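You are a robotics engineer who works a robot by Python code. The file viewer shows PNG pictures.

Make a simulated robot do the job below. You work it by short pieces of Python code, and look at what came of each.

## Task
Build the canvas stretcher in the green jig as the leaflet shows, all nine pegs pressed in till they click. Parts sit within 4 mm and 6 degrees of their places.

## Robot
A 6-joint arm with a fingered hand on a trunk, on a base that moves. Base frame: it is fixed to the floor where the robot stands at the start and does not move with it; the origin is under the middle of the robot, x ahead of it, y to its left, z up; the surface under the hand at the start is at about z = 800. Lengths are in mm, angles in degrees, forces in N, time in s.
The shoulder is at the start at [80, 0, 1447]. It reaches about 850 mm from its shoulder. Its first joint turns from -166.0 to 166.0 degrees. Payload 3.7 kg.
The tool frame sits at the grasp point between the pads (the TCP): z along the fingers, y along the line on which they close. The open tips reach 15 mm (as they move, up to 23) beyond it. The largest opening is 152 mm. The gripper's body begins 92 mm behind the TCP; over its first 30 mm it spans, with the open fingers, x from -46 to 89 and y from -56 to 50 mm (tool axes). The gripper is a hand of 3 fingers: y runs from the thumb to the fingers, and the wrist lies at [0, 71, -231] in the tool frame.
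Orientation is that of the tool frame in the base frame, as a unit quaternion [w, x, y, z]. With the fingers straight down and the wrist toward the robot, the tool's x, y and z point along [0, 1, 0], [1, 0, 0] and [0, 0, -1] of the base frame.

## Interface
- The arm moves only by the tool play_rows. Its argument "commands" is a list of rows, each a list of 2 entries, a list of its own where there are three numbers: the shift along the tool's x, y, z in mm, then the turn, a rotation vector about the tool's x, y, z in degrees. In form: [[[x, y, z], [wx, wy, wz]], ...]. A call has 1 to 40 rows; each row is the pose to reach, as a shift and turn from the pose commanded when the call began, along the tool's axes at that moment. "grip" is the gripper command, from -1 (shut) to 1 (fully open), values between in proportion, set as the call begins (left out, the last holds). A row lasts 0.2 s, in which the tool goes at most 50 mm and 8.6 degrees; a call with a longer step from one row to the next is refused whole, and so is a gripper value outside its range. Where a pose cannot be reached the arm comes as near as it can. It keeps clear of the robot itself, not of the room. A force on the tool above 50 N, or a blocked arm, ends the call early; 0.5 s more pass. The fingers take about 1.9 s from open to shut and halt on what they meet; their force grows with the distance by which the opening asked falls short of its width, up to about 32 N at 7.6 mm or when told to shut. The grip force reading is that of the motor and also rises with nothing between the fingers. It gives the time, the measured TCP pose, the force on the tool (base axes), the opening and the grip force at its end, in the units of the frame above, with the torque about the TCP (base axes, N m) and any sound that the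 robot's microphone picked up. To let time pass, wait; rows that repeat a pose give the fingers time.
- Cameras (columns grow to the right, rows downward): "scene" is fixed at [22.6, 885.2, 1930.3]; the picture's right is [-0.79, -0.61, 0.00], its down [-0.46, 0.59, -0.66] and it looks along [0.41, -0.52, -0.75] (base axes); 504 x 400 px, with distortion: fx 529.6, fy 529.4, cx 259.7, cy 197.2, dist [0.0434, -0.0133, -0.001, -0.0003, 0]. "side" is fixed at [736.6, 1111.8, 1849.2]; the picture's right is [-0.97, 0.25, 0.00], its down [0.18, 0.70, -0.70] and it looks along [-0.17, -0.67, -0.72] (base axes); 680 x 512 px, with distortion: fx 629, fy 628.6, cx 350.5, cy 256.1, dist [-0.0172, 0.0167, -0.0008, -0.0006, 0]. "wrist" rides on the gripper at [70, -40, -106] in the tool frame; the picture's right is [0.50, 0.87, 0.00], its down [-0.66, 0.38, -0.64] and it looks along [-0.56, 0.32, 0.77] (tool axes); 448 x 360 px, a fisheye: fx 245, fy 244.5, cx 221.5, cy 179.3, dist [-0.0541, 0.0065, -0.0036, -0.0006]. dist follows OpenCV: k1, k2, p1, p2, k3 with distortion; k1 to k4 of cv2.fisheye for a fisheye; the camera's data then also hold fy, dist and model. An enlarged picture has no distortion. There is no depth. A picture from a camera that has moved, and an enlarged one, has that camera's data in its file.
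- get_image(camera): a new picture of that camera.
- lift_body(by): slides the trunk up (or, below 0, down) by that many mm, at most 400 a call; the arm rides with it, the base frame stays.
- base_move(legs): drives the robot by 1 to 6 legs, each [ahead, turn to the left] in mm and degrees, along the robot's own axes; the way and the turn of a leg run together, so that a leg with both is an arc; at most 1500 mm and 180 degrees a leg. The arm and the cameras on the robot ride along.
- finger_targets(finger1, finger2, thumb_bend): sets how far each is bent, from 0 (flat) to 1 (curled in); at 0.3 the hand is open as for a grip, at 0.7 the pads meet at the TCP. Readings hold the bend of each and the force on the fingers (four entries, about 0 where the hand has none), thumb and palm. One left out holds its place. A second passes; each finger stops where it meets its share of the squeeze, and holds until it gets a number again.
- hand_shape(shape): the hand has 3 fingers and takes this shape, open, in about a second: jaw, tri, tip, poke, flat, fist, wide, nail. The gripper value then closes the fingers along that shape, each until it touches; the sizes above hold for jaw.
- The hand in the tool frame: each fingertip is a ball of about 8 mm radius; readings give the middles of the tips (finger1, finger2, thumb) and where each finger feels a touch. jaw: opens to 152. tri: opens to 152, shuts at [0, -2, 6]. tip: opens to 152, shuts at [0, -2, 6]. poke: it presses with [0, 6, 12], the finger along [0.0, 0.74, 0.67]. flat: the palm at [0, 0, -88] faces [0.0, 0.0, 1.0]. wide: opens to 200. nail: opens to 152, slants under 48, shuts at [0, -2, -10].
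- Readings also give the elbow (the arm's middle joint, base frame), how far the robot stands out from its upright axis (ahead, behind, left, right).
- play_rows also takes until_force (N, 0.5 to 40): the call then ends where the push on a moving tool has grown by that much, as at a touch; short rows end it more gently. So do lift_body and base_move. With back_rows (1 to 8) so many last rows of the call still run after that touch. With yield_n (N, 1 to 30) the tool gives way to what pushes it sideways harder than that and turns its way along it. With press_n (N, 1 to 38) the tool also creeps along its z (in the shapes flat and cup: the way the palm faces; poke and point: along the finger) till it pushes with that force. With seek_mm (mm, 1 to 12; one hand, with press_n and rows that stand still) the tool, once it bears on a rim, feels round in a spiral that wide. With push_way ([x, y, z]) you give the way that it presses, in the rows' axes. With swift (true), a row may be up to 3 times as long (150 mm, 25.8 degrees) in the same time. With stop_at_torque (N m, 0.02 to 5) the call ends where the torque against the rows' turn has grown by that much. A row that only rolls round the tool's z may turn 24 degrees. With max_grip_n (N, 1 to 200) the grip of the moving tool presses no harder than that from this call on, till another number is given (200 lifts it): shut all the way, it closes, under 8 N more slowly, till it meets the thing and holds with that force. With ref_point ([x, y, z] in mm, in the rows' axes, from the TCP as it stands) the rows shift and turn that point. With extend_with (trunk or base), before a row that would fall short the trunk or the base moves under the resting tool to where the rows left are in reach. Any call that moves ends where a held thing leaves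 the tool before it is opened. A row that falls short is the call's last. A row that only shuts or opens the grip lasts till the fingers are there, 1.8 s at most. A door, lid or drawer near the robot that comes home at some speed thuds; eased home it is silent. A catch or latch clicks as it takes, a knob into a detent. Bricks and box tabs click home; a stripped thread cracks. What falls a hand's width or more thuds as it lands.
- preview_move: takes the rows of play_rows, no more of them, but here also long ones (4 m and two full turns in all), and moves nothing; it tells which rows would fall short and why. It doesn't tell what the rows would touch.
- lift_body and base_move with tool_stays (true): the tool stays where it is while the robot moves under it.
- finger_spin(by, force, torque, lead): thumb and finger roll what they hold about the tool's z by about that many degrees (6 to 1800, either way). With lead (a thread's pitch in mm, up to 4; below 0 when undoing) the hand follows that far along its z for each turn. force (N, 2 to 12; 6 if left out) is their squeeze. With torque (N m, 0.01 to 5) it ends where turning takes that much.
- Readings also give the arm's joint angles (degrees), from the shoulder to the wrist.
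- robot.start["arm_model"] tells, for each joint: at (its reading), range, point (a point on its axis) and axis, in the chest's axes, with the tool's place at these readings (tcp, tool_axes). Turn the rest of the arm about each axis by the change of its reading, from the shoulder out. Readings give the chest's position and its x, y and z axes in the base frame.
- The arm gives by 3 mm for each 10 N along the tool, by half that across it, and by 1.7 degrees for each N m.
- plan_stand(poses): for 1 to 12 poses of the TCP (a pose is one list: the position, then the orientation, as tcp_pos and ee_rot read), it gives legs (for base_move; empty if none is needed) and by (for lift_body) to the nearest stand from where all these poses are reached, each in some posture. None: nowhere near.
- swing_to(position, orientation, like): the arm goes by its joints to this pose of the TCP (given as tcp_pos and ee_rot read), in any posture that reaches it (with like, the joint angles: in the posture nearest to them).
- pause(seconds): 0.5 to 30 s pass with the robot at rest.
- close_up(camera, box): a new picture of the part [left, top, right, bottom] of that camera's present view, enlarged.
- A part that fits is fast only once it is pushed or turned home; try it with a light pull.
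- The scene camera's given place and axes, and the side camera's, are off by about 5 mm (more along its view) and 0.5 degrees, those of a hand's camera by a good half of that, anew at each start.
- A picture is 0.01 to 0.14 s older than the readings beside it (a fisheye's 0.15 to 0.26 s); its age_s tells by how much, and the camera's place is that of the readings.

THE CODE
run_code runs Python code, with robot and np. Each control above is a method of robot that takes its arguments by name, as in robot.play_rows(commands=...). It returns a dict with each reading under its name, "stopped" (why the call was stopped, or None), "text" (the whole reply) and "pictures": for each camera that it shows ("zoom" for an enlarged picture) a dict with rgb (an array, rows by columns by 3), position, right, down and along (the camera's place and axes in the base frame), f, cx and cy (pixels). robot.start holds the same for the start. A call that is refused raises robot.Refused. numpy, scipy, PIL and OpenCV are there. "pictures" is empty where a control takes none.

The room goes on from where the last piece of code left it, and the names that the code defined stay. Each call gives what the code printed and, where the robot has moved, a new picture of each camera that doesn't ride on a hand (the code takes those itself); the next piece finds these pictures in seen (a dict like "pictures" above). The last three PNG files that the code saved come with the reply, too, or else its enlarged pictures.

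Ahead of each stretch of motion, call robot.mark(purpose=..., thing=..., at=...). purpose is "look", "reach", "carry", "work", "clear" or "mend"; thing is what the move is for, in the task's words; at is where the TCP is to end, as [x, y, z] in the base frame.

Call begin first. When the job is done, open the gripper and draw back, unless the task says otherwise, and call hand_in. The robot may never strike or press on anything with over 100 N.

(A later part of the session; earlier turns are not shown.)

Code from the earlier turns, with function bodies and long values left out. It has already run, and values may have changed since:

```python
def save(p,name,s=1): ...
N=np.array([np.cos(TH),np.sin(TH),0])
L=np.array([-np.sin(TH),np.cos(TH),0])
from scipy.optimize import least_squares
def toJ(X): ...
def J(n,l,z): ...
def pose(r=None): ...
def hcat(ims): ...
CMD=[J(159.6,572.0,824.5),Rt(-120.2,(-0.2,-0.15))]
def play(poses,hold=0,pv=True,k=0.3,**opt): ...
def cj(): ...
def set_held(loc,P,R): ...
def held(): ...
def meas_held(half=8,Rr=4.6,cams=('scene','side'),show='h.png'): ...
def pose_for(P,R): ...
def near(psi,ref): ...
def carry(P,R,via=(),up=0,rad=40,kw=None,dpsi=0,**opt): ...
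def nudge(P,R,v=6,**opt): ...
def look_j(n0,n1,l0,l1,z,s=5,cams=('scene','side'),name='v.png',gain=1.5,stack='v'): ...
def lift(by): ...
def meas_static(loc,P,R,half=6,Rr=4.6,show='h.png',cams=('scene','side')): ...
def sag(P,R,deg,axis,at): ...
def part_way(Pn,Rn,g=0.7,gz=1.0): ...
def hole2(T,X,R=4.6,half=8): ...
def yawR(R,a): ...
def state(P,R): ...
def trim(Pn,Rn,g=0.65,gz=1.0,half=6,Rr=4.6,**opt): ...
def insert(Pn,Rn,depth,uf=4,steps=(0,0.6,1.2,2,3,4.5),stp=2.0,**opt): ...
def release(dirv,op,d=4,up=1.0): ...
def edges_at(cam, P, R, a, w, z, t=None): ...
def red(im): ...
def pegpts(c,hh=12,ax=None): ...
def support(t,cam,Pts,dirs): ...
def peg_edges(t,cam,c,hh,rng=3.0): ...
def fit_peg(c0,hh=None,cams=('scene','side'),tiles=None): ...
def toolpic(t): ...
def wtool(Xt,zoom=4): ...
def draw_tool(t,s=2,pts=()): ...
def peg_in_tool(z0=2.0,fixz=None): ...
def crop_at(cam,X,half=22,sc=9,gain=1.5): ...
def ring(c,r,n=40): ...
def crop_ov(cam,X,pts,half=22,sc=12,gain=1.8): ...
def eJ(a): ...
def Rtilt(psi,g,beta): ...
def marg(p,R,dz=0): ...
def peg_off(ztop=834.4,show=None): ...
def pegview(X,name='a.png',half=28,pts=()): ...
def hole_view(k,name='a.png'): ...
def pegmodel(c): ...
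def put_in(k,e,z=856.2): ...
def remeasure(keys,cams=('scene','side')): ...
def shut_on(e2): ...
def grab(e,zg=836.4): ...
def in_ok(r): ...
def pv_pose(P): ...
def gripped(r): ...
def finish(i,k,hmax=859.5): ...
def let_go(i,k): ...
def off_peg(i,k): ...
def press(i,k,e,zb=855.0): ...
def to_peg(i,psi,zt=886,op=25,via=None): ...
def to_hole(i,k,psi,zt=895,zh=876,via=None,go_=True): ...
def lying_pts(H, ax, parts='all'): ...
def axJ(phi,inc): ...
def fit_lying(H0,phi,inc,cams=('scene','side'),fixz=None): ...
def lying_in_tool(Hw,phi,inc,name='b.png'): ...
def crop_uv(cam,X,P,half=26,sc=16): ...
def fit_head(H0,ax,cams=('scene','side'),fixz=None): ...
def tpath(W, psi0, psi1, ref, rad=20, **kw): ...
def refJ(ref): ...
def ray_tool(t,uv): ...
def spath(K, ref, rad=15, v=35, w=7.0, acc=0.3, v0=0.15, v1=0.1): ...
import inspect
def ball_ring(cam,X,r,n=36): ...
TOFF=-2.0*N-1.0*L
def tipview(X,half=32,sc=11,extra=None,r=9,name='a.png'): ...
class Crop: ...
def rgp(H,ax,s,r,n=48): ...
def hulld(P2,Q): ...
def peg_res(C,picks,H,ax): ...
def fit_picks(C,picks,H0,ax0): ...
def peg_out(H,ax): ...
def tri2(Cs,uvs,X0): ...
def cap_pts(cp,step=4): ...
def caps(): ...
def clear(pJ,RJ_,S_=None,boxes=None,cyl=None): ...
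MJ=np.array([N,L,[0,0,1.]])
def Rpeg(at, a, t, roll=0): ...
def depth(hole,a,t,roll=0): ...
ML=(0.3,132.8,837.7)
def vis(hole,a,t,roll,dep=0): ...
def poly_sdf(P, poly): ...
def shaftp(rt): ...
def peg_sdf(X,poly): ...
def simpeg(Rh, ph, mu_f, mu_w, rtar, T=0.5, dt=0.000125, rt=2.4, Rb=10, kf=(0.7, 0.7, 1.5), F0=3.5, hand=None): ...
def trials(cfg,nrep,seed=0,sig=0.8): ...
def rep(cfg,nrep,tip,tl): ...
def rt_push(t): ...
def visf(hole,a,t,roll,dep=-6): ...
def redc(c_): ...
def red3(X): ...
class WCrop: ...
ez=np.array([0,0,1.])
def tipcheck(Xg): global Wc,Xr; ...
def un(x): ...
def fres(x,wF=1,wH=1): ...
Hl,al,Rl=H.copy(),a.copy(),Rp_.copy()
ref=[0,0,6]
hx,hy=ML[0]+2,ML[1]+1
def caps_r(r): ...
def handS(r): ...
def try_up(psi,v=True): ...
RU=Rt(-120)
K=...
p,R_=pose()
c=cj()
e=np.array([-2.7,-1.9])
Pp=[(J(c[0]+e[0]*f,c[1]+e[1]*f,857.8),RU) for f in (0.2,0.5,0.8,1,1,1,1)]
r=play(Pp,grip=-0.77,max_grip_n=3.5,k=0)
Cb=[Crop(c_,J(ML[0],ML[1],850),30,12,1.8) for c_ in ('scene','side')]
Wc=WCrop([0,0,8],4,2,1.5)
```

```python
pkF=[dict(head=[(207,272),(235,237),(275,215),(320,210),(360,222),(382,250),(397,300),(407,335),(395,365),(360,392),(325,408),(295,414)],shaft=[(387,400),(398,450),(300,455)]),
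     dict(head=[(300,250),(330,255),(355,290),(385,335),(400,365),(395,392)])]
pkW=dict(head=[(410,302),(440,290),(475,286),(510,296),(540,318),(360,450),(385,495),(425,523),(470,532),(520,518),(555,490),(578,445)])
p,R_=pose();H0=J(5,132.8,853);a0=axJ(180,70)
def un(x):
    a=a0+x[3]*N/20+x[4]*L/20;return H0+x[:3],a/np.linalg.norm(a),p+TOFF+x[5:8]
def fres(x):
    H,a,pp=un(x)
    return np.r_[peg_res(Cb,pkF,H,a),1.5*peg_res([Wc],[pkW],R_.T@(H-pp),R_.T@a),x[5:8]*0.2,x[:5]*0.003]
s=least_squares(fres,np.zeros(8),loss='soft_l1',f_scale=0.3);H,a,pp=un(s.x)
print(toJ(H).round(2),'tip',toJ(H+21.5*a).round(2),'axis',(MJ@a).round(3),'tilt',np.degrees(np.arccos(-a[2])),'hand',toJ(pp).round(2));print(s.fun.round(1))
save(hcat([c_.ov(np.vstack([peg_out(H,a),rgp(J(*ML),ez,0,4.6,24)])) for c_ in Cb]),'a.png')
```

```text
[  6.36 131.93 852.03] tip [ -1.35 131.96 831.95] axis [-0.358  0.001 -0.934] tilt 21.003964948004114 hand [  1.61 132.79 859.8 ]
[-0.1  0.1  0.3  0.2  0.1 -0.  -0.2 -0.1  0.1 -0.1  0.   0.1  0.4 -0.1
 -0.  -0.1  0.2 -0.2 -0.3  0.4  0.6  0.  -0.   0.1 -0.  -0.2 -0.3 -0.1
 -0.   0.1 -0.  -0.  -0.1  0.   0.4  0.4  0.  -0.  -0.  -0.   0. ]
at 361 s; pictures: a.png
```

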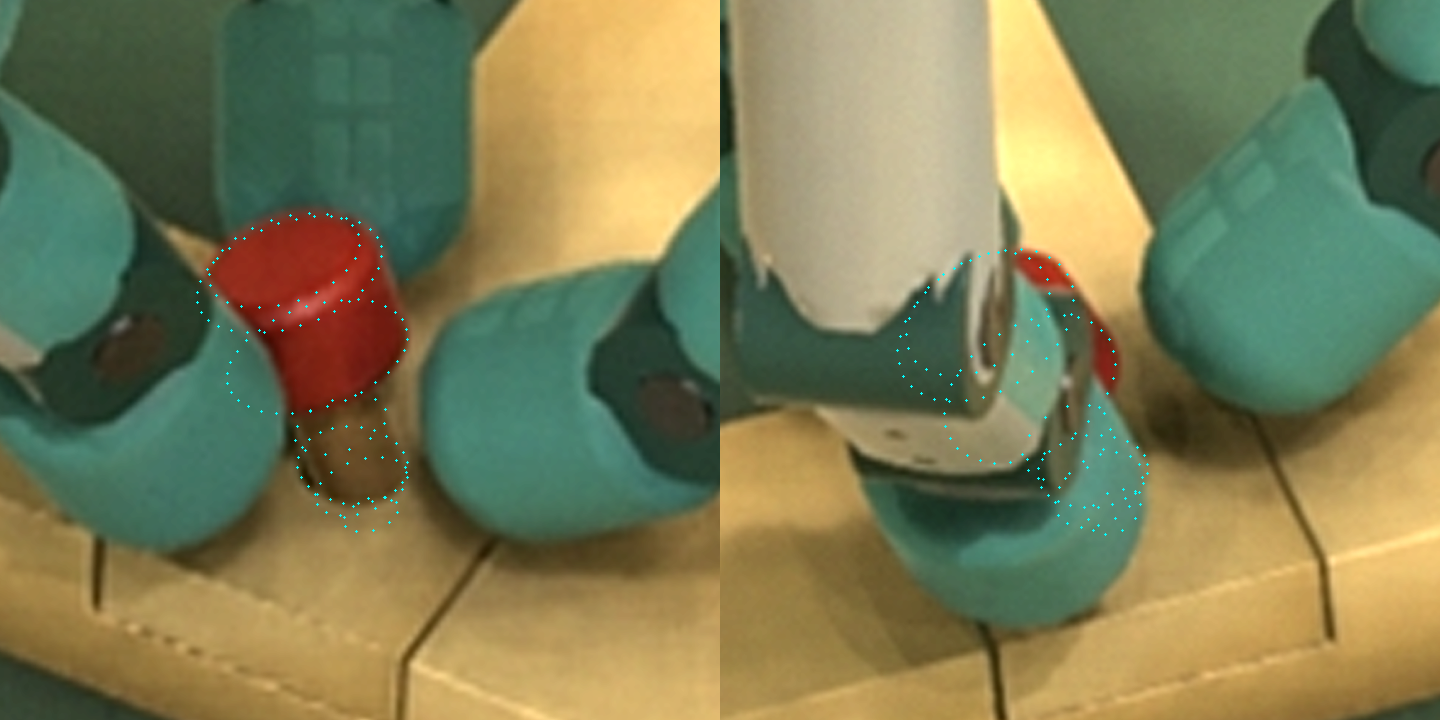

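```python
c=cj();e=np.array([-5.8,0.6])
Pp=[(J(c[0]+e[0]*f,c[1]+e[1]*f,857.8+dz),RU) for f,dz in ((0.2,0),(0.45,-0.1),(0.7,-0.4),(0.9,-0.9),(1,-1.6),(1,-2.2))]
robot.mark(purpose='work',thing='red peg leaning in the last hole',at=Pp[-1][0].round(1).tolist())
r=play(Pp,k=0,until_force=6)
print(r['fingertips'],r.get('touch'))
Cb=[Crop(c_,J(ML[0],ML[1],850),30,12,1.8) for c_ in ('scene','side')];save(hcat([c_.ov(peg_out(J(ML[0],ML[1],850.5),-ez)) for c_ in Cb]),'a.png')
Wc=WCrop([0,0,8],4,2,1.5);save(Wc.im,'b.png')
```

```text
t 362.2 J [ -3.33 133.58 855.3 ] psi -120.01 tilt [0.25 0.03] F [0.9, -0.4, 0.5] M [0.03, -0.03, 0.02] open 17.4 grip 2.4 [0.5, 0.1, 0.0, 0.0, 0.3, 0.0] chest 1371.2 q [43.8, 6.8, 0.0, 101.7, 42.6, -108.9, 96.7] STOP None {'touch': [[7.9, 3.3, 7.1], None, [0.0, -9.2, 6.9]], "joints allow a turn about the tool's z of": [70.0, -10.0]}
   err [ 0.32 -0.54 -0.3 ]
[[14.0, 8.0, 5.8], [-13.6, 7.6, 4.6], [-0.4, -16.3, 6.3]] [[7.9, 3.3, 7.1], None, [0.0, -9.2, 6.9]]
at 362 s; pictures: scene, side, a.png, b.png
```

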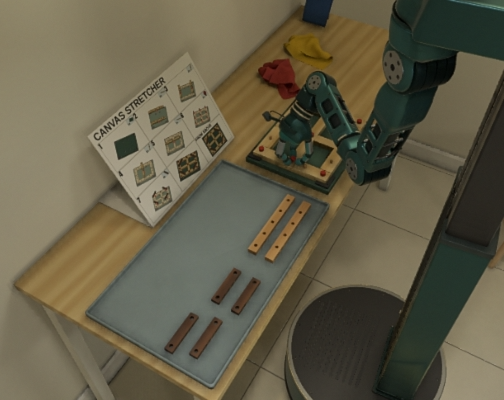

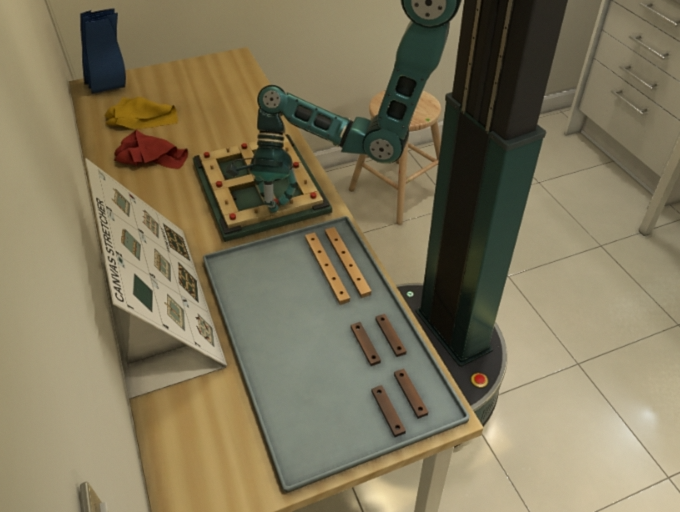

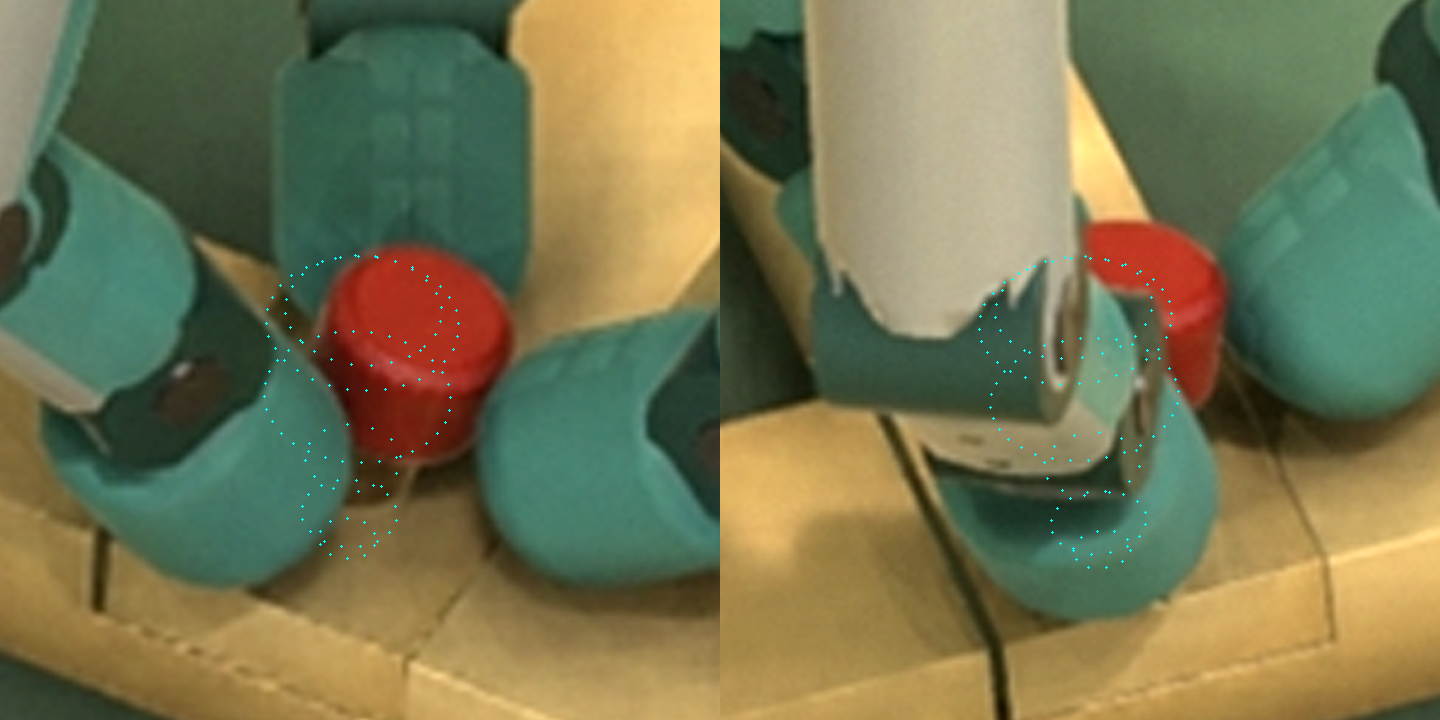

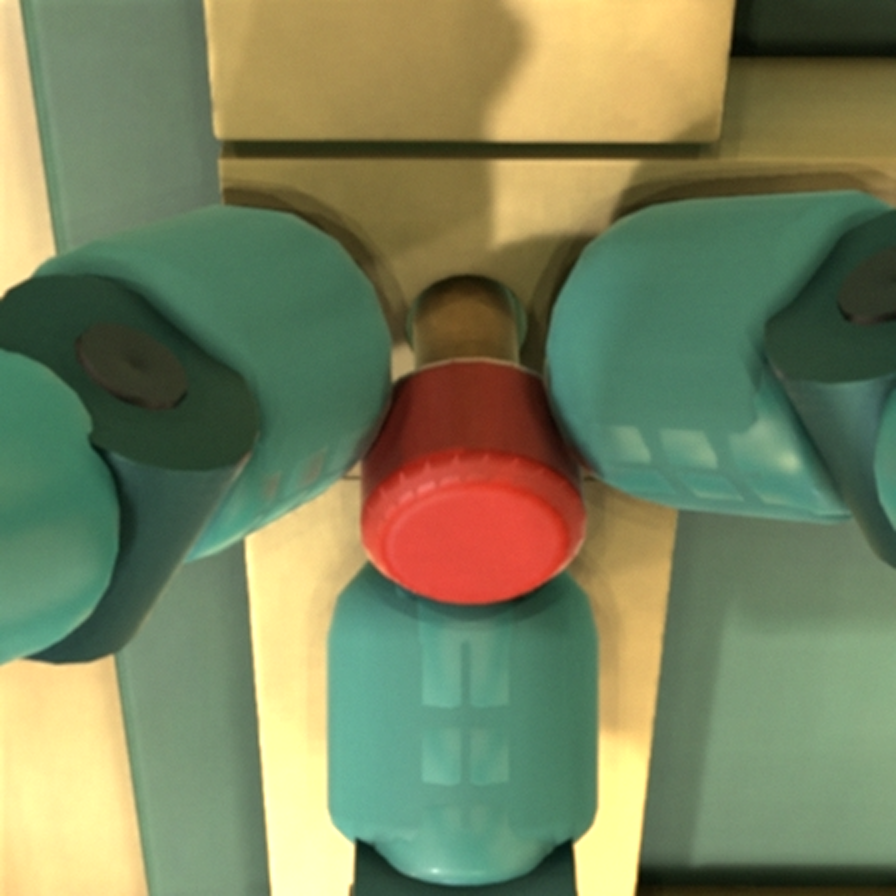

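```python
c=cj();print(c);e=np.array([5.4,-0.2])
Pp=[(J(c[0]+e[0]*f,c[1]+e[1]*f,855.6+dz),RU) for f,dz in ((0.3,0),(0.6,0.3),(0.85,1.3),(1,2.6),(1,3.6))]
robot.mark(purpose='work',thing='red peg leaning in the last hole',at=Pp[-1][0].round(1).tolist())
r=play(Pp,k=0)
print(r['fingertips'],r.get('touch'))
Cb=[Crop(c_,J(ML[0],ML[1],850),30,12,1.8) for c_ in ('scene','side')];save(hcat([c_.ov(peg_out(J(ML[0],ML[1],852),-ez)) for c_ in Cb]),'a.png')
Wc=WCrop([0,0,8],4,2,1.5);save(Wc.im,'b.png')
```

```text
[  -3.64552765  134.12336484  855.6        -120.        ]
t 364.1 J [  2.95 133.72 859.5 ] psi -120.01 tilt [0.25 0.03] F [0.0, 0.1, -0.3] M [-0.01, -0.01, -0.02] open 18.5 grip 0.1 [0.0, 0.0, 0.0, 0.0, 0.0, 0.0] chest 1371.2 q [43.2, 7.6, 0.0, 101.4, 42.7, -108.9, 97.5] STOP stopped in row 5: the held thing left the tool; the commanded pose is now the measured one {"joints allow a turn about the tool's z of": [70.0, -10.0], 'stopped in row 5': 'the held thing left the tool; the commanded pose is now the measured one'}
[[14.8, 9.7, 5.8], [-15.4, 9.1, 6.3], [-0.2, -16.9, 6.1]] None
at 364 s; pictures: scene, side, a.png, b.png
```

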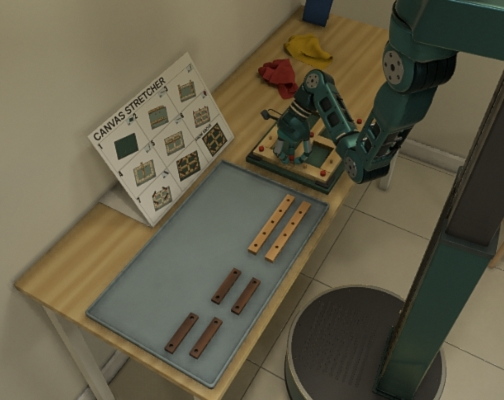

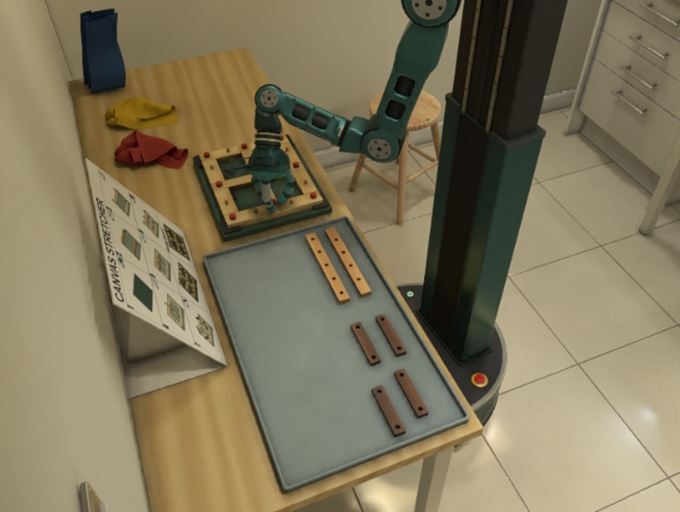

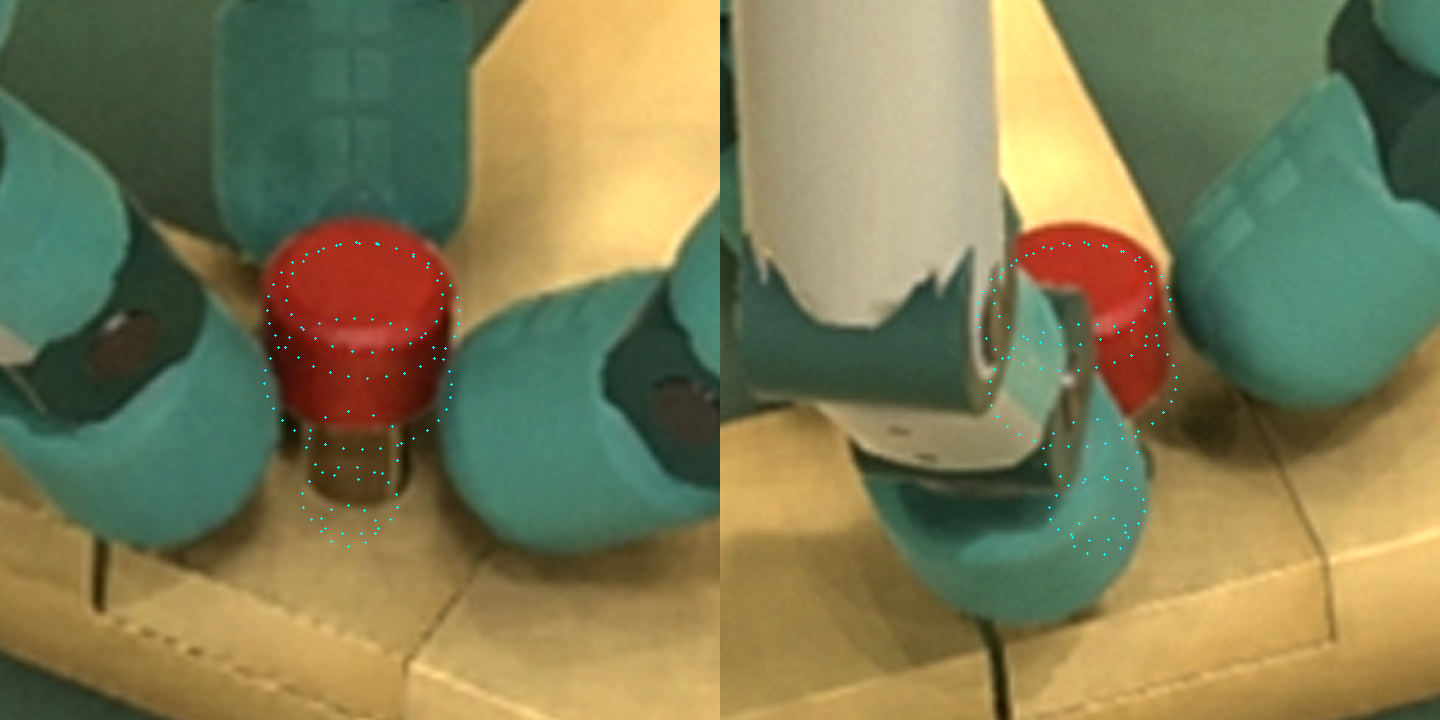

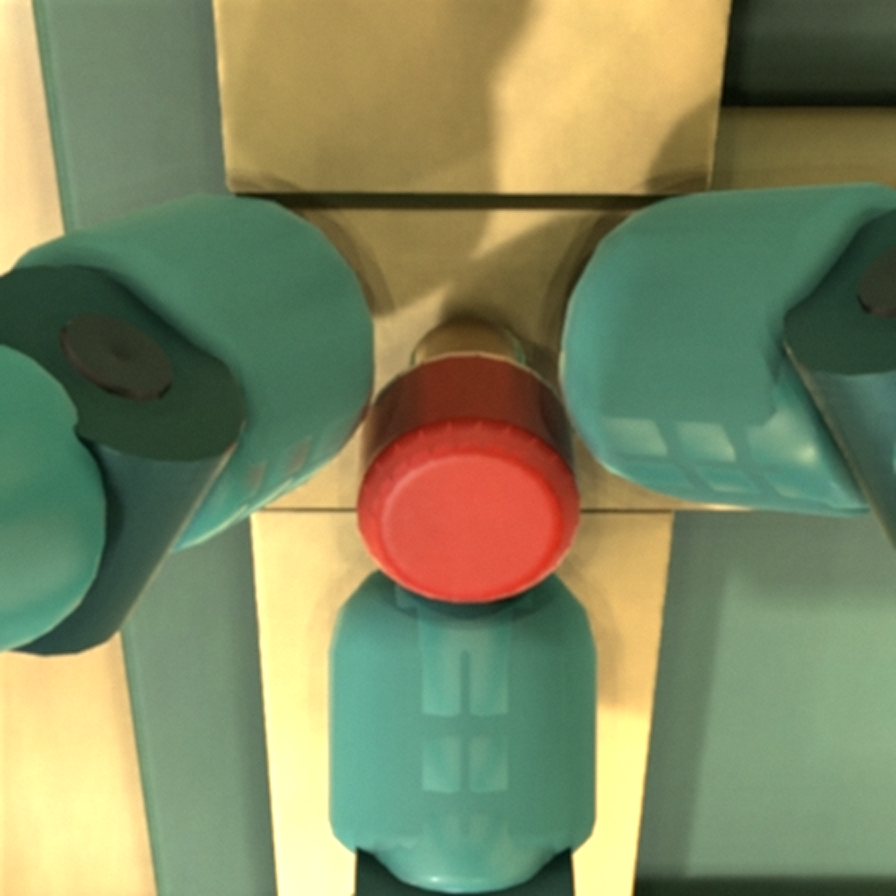

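```python
f=fit_peg(J(ML[0],ML[1],859.5),hh=10);print(toJ(f[0]),f[1:])
e2=peg_off(859.5);print(e2)
c=cj()
robot.mark(purpose='work',thing='red peg 9',at=J(c[0],c[1],856).round(1).tolist())
r=play([(CMD[0].copy(),RU)],hold=2,grip=-1,max_grip_n=5,k=0);print(r['fingertips'],r.get('touch'))
if min(np.array(r['finger forces'])[[0,1,4]])>1.5:
    r=play([(J(c[0],c[1],z),RU) for z in (858.7,857.8,856.9,856.0,855.6)],until_force=5,k=0);print(r.get('touch'))
Cb=[Crop(c_,J(ML[0],ML[1],850),30,12,1.8) for c_ in ('scene','side')];save(hcat([c_.ov(peg_out(J(ML[0],ML[1],852),-ez)) for c_ in Cb]),'a.png')
Wc=WCrop([0,0,8],4,2,1.5);save(Wc.im,'b.png')
```

```text
[7.27961465e-01 1.33109401e+02 8.59904884e+02] (np.float64(12.0), 0.15964860288402138, ['scene', 'side'])
   peg size [15.9 17.6] d [0.01 0.3 ] offset nl [-0.4  -0.01] centred reading -  [  2.56 133.71]
[-0.39529765 -0.0093009 ]
t 365.2 J [  2.96 133.82 859.4 ] psi -120.01 tilt [0.25 0.03] F [-0.9, -0.6, 1.0] M [-0.01, 0.01, -0.02] open 11.7 grip 5.4 [4.1, 4.2, 0.0, 0.0, 4.5, 0.0] chest 1371.2 q [43.2, 7.6, 0.0, 101.3, 42.7, -108.9, 97.5] STOP None {'mean force': [-0.33, 0.17, 0.35], 'touch': [[6.6, 4.3, 6.3], [-6.2, 4.5, 6.0], [0.0, -7.1, 6.0]], "joints allow a turn about the tool's z of": [70.0, -10.0]}
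   err [ 0.01  0.1  -0.1 ]
[[13.4, 7.1, 5.7], [-11.8, 6.8, 6.2], [-0.1, -13.0, 6.2]] [[6.6, 4.3, 6.3], [-6.2, 4.5, 6.0], [0.0, -7.1, 6.0]]
t 366.5 J [  2.37 134.61 857.  ] psi -119.87 tilt [ 0.29 -0.22] F [0.4, -0.5, 3.3] M [-0.03, -0.02, -0.01] open 11.5 grip 4.8 [4.7, 4.8, 0.0, 0.0, 4.7, 0.0] chest 1371.2 q [43.1, 7.5, 0.0, 101.0, 42.6, -108.5, 97.1] STOP None {'touch': [[7.3, 3.4, 6.2], [-7.3, 4.4, 6.7], [0.0, -6.9, 6.7]], "joints allow a turn about the tool's z of": [70.0, -10.0]}
   err [-0.58  0.89  1.4 ]
[[7.3, 3.4, 6.2], [-7.3, 4.4, 6.7], [0.0, -6.9, 6.7]]
at 366 s; pictures: scene, side, a.png, b.png
```

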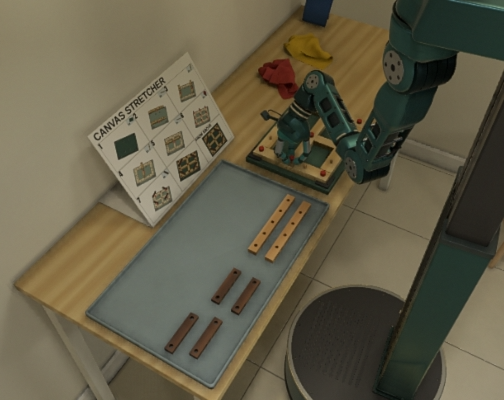

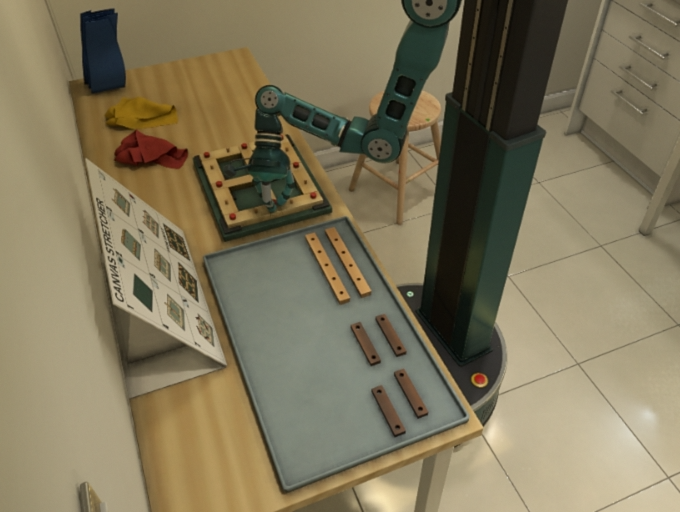

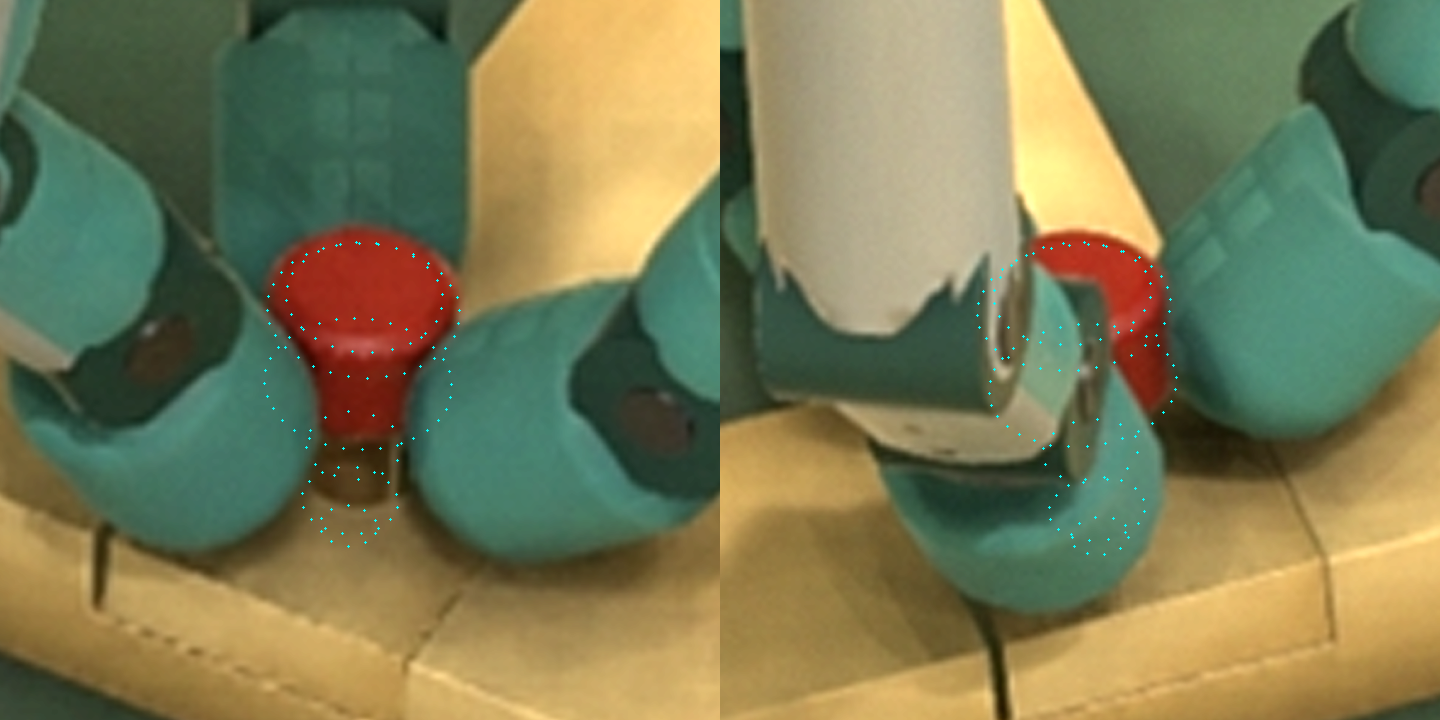

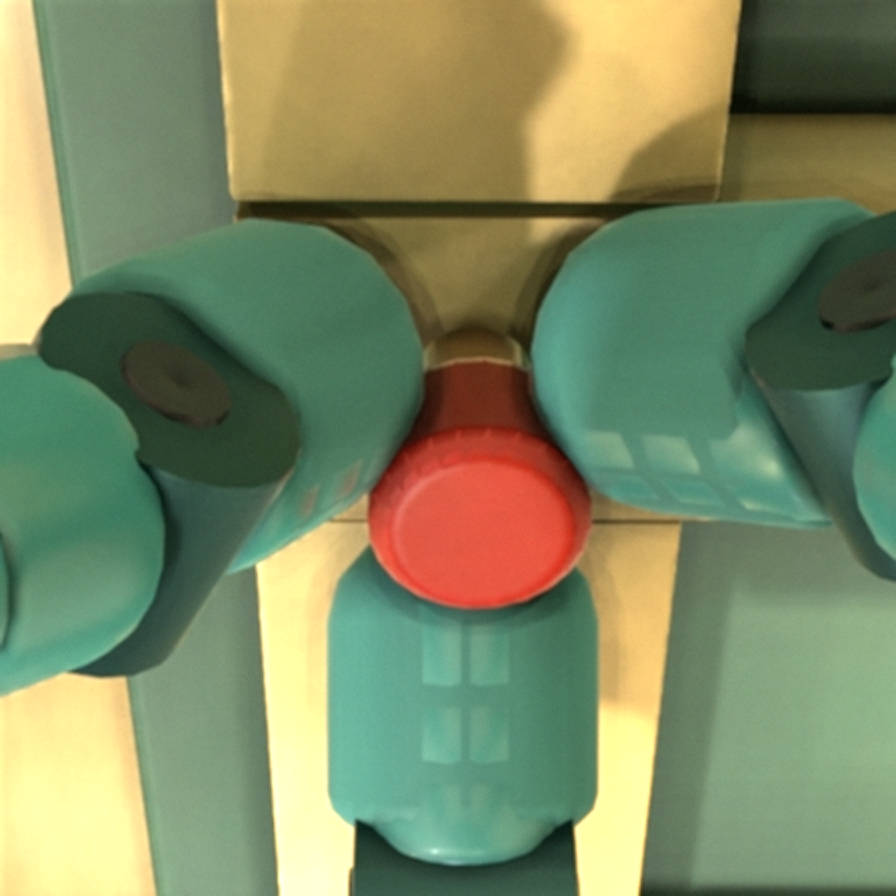

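```python
e,ht=let_go(8,'ML');print(e,ht)
Cb=[Crop(c_,J(ML[0],ML[1],852),30,12,1.8) for c_ in ('scene','side')];save(hcat([c_.ov(peg_out(J(ML[0],ML[1],ht-5.25),-ez)) for c_ in Cb]),'a.png')
Wc=WCrop([0,0,20],4,2,1.5);save(Wc.im,'b.png')
```

```text
t 369.2 J [  2.78 133.24 878.4 ] psi -119.87 tilt [ 0.33 -0.11] F [-0.1, 0.1, 0.3] M [-0.04, -0.02, -0.01] open 20.7 grip 0.0 [0.0, 0.0, 0.0, 0.0, 0.0, 0.1] chest 1371.2 q [43.2, 8.4, 0.0, 104.8, 43.7, -112.0, 100.6] STOP None {"joints allow a turn about the tool's z of": [70.0, 0.0]}
   err [-0.17 -0.48 -0.1 ]
   head [  1.8  129.68 855.18] (0.05757882735215128, ['scene'])
   peg size [15.8 17.8] d [0.24 0.96] offset nl [-1.25 -0.25] centred reading -  [  1.53 133.  ]
[-1.25448948 -0.24575553] 857.5
at 369 s; pictures: scene, side, a.png, b.png
```

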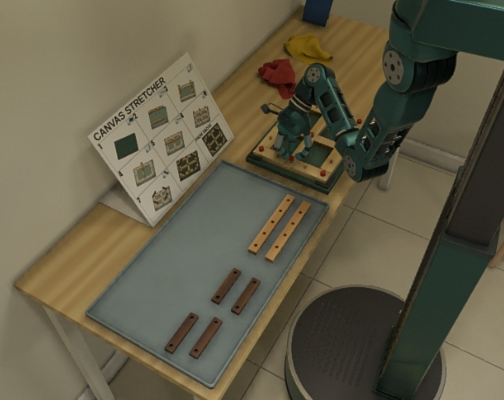

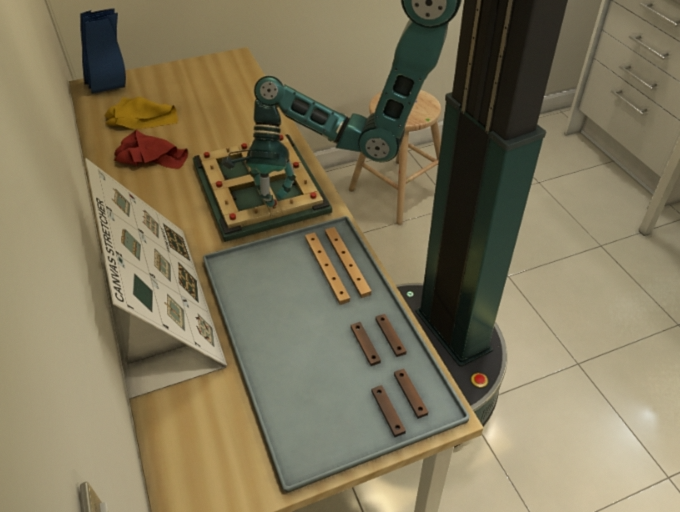

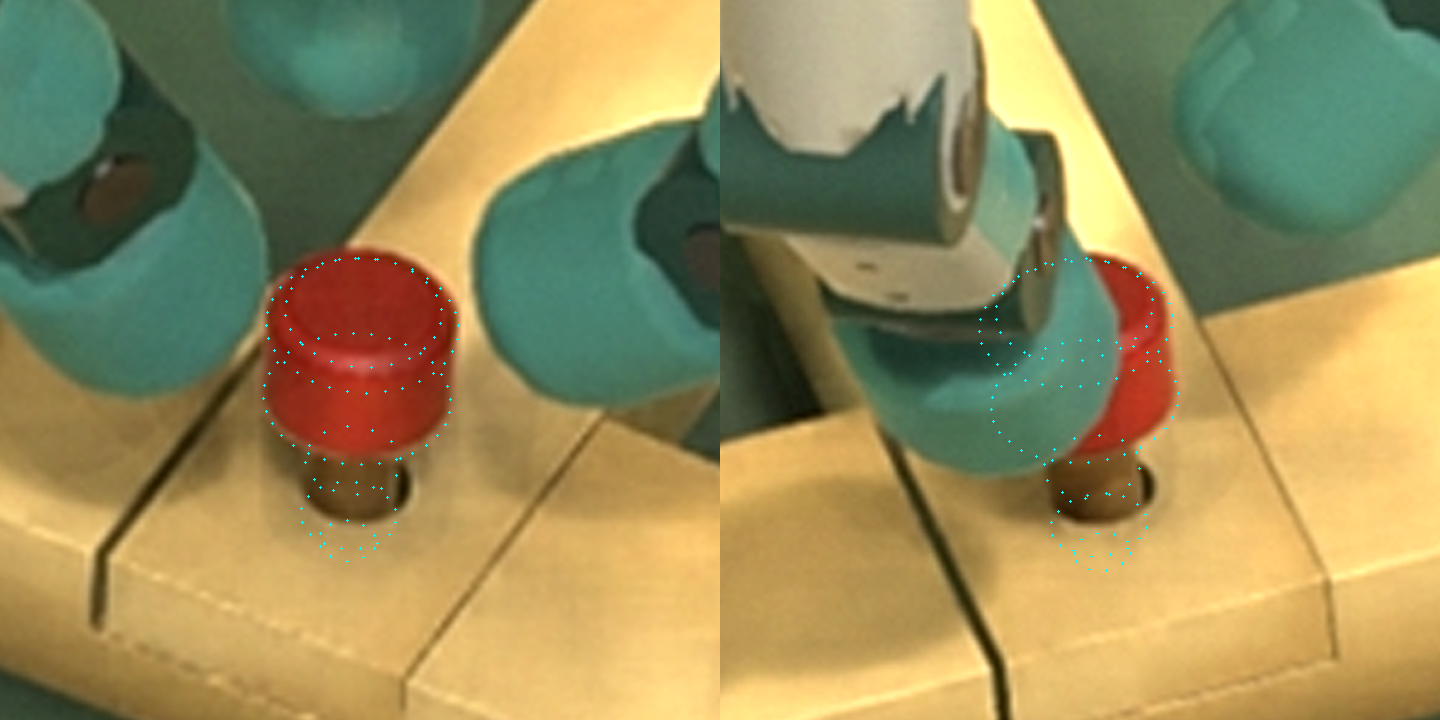

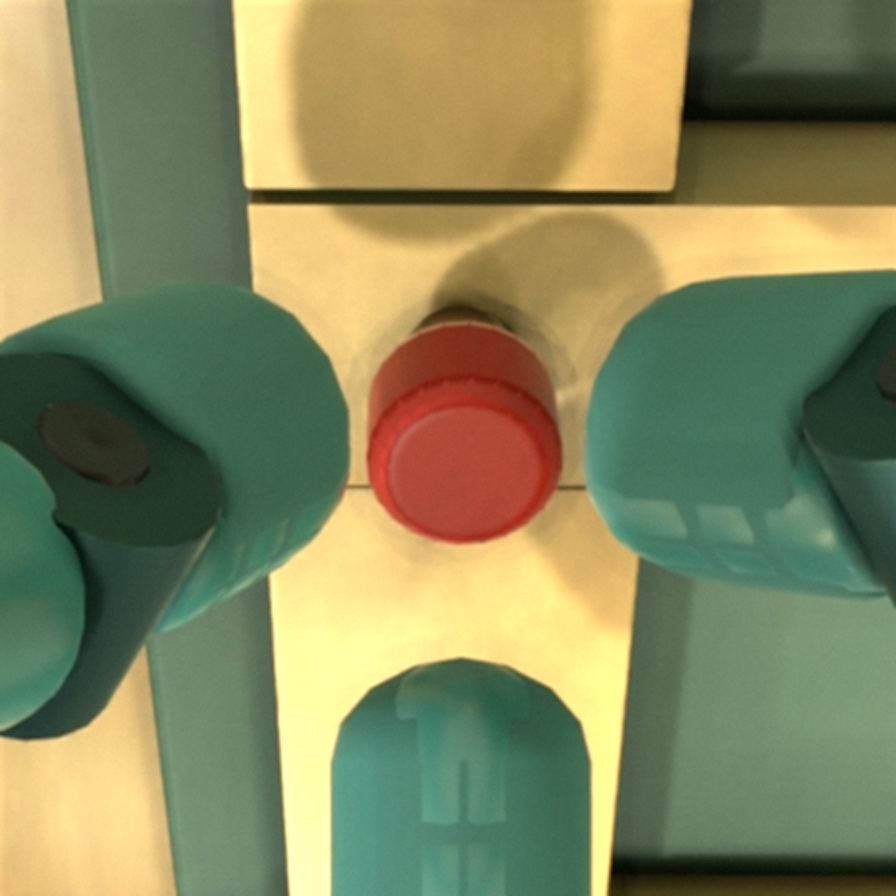

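```python
r=press(8,'ML',np.array([-0.5,-0.2]));print(r['text'][-400:] if 'heard' in r['text'] else 'no sound')
Cb=[Crop(c_,J(ML[0],ML[1],848),30,12,1.8) for c_ in ('scene','side')];save(hcat([c_.ov(peg_out(J(ML[0],ML[1],843.05),-ez)[:88]) for c_ in Cb]),'a.png')
```

```text
t 371.9 J [  2.6  133.37 863.  ] psi -119.87 tilt [ 0.18 -0.18] F [-1.9, 1.0, 20.0] M [-0.01, 0.1, 0.02] open 0.0 grip 31.8 [0.1, 0.0, 0.0, 0.0, 0.0, 0.0] chest 1371.5 q [43.2, 7.8, 0.0, 101.7, 42.8, -109.1, 97.8] STOP None {"joints allow a turn about the tool's z of": [70.0, -10.0], 'heard': 'snap'}
   err [ 0.15 -0.16  8.  ]
 angles: [43.2, 7.8, 0.0, 101.7, 42.8, -109.1, 97.8]
elbow: [375.9, 4.7, 1037.7]
joints allow a turn about the tool's z of: [70.0, -10.0]
trunk travel left (down, up): [-732.0, 108.0]
robot x, y, heading: [223.7, 26.9, 14.0]
stands out: [478.0, 268.0, 304.0, 304.0]
chest position: [221.2, 27.9, 1371.5]
chest axes: [[0.97, 0.2432, 0.002], [-0.2432, 0.97, -0.001], [-0.0022, 0.0005, 1.0]]
heard: snap
at 372 s; pictures: scene, side, a.png
```

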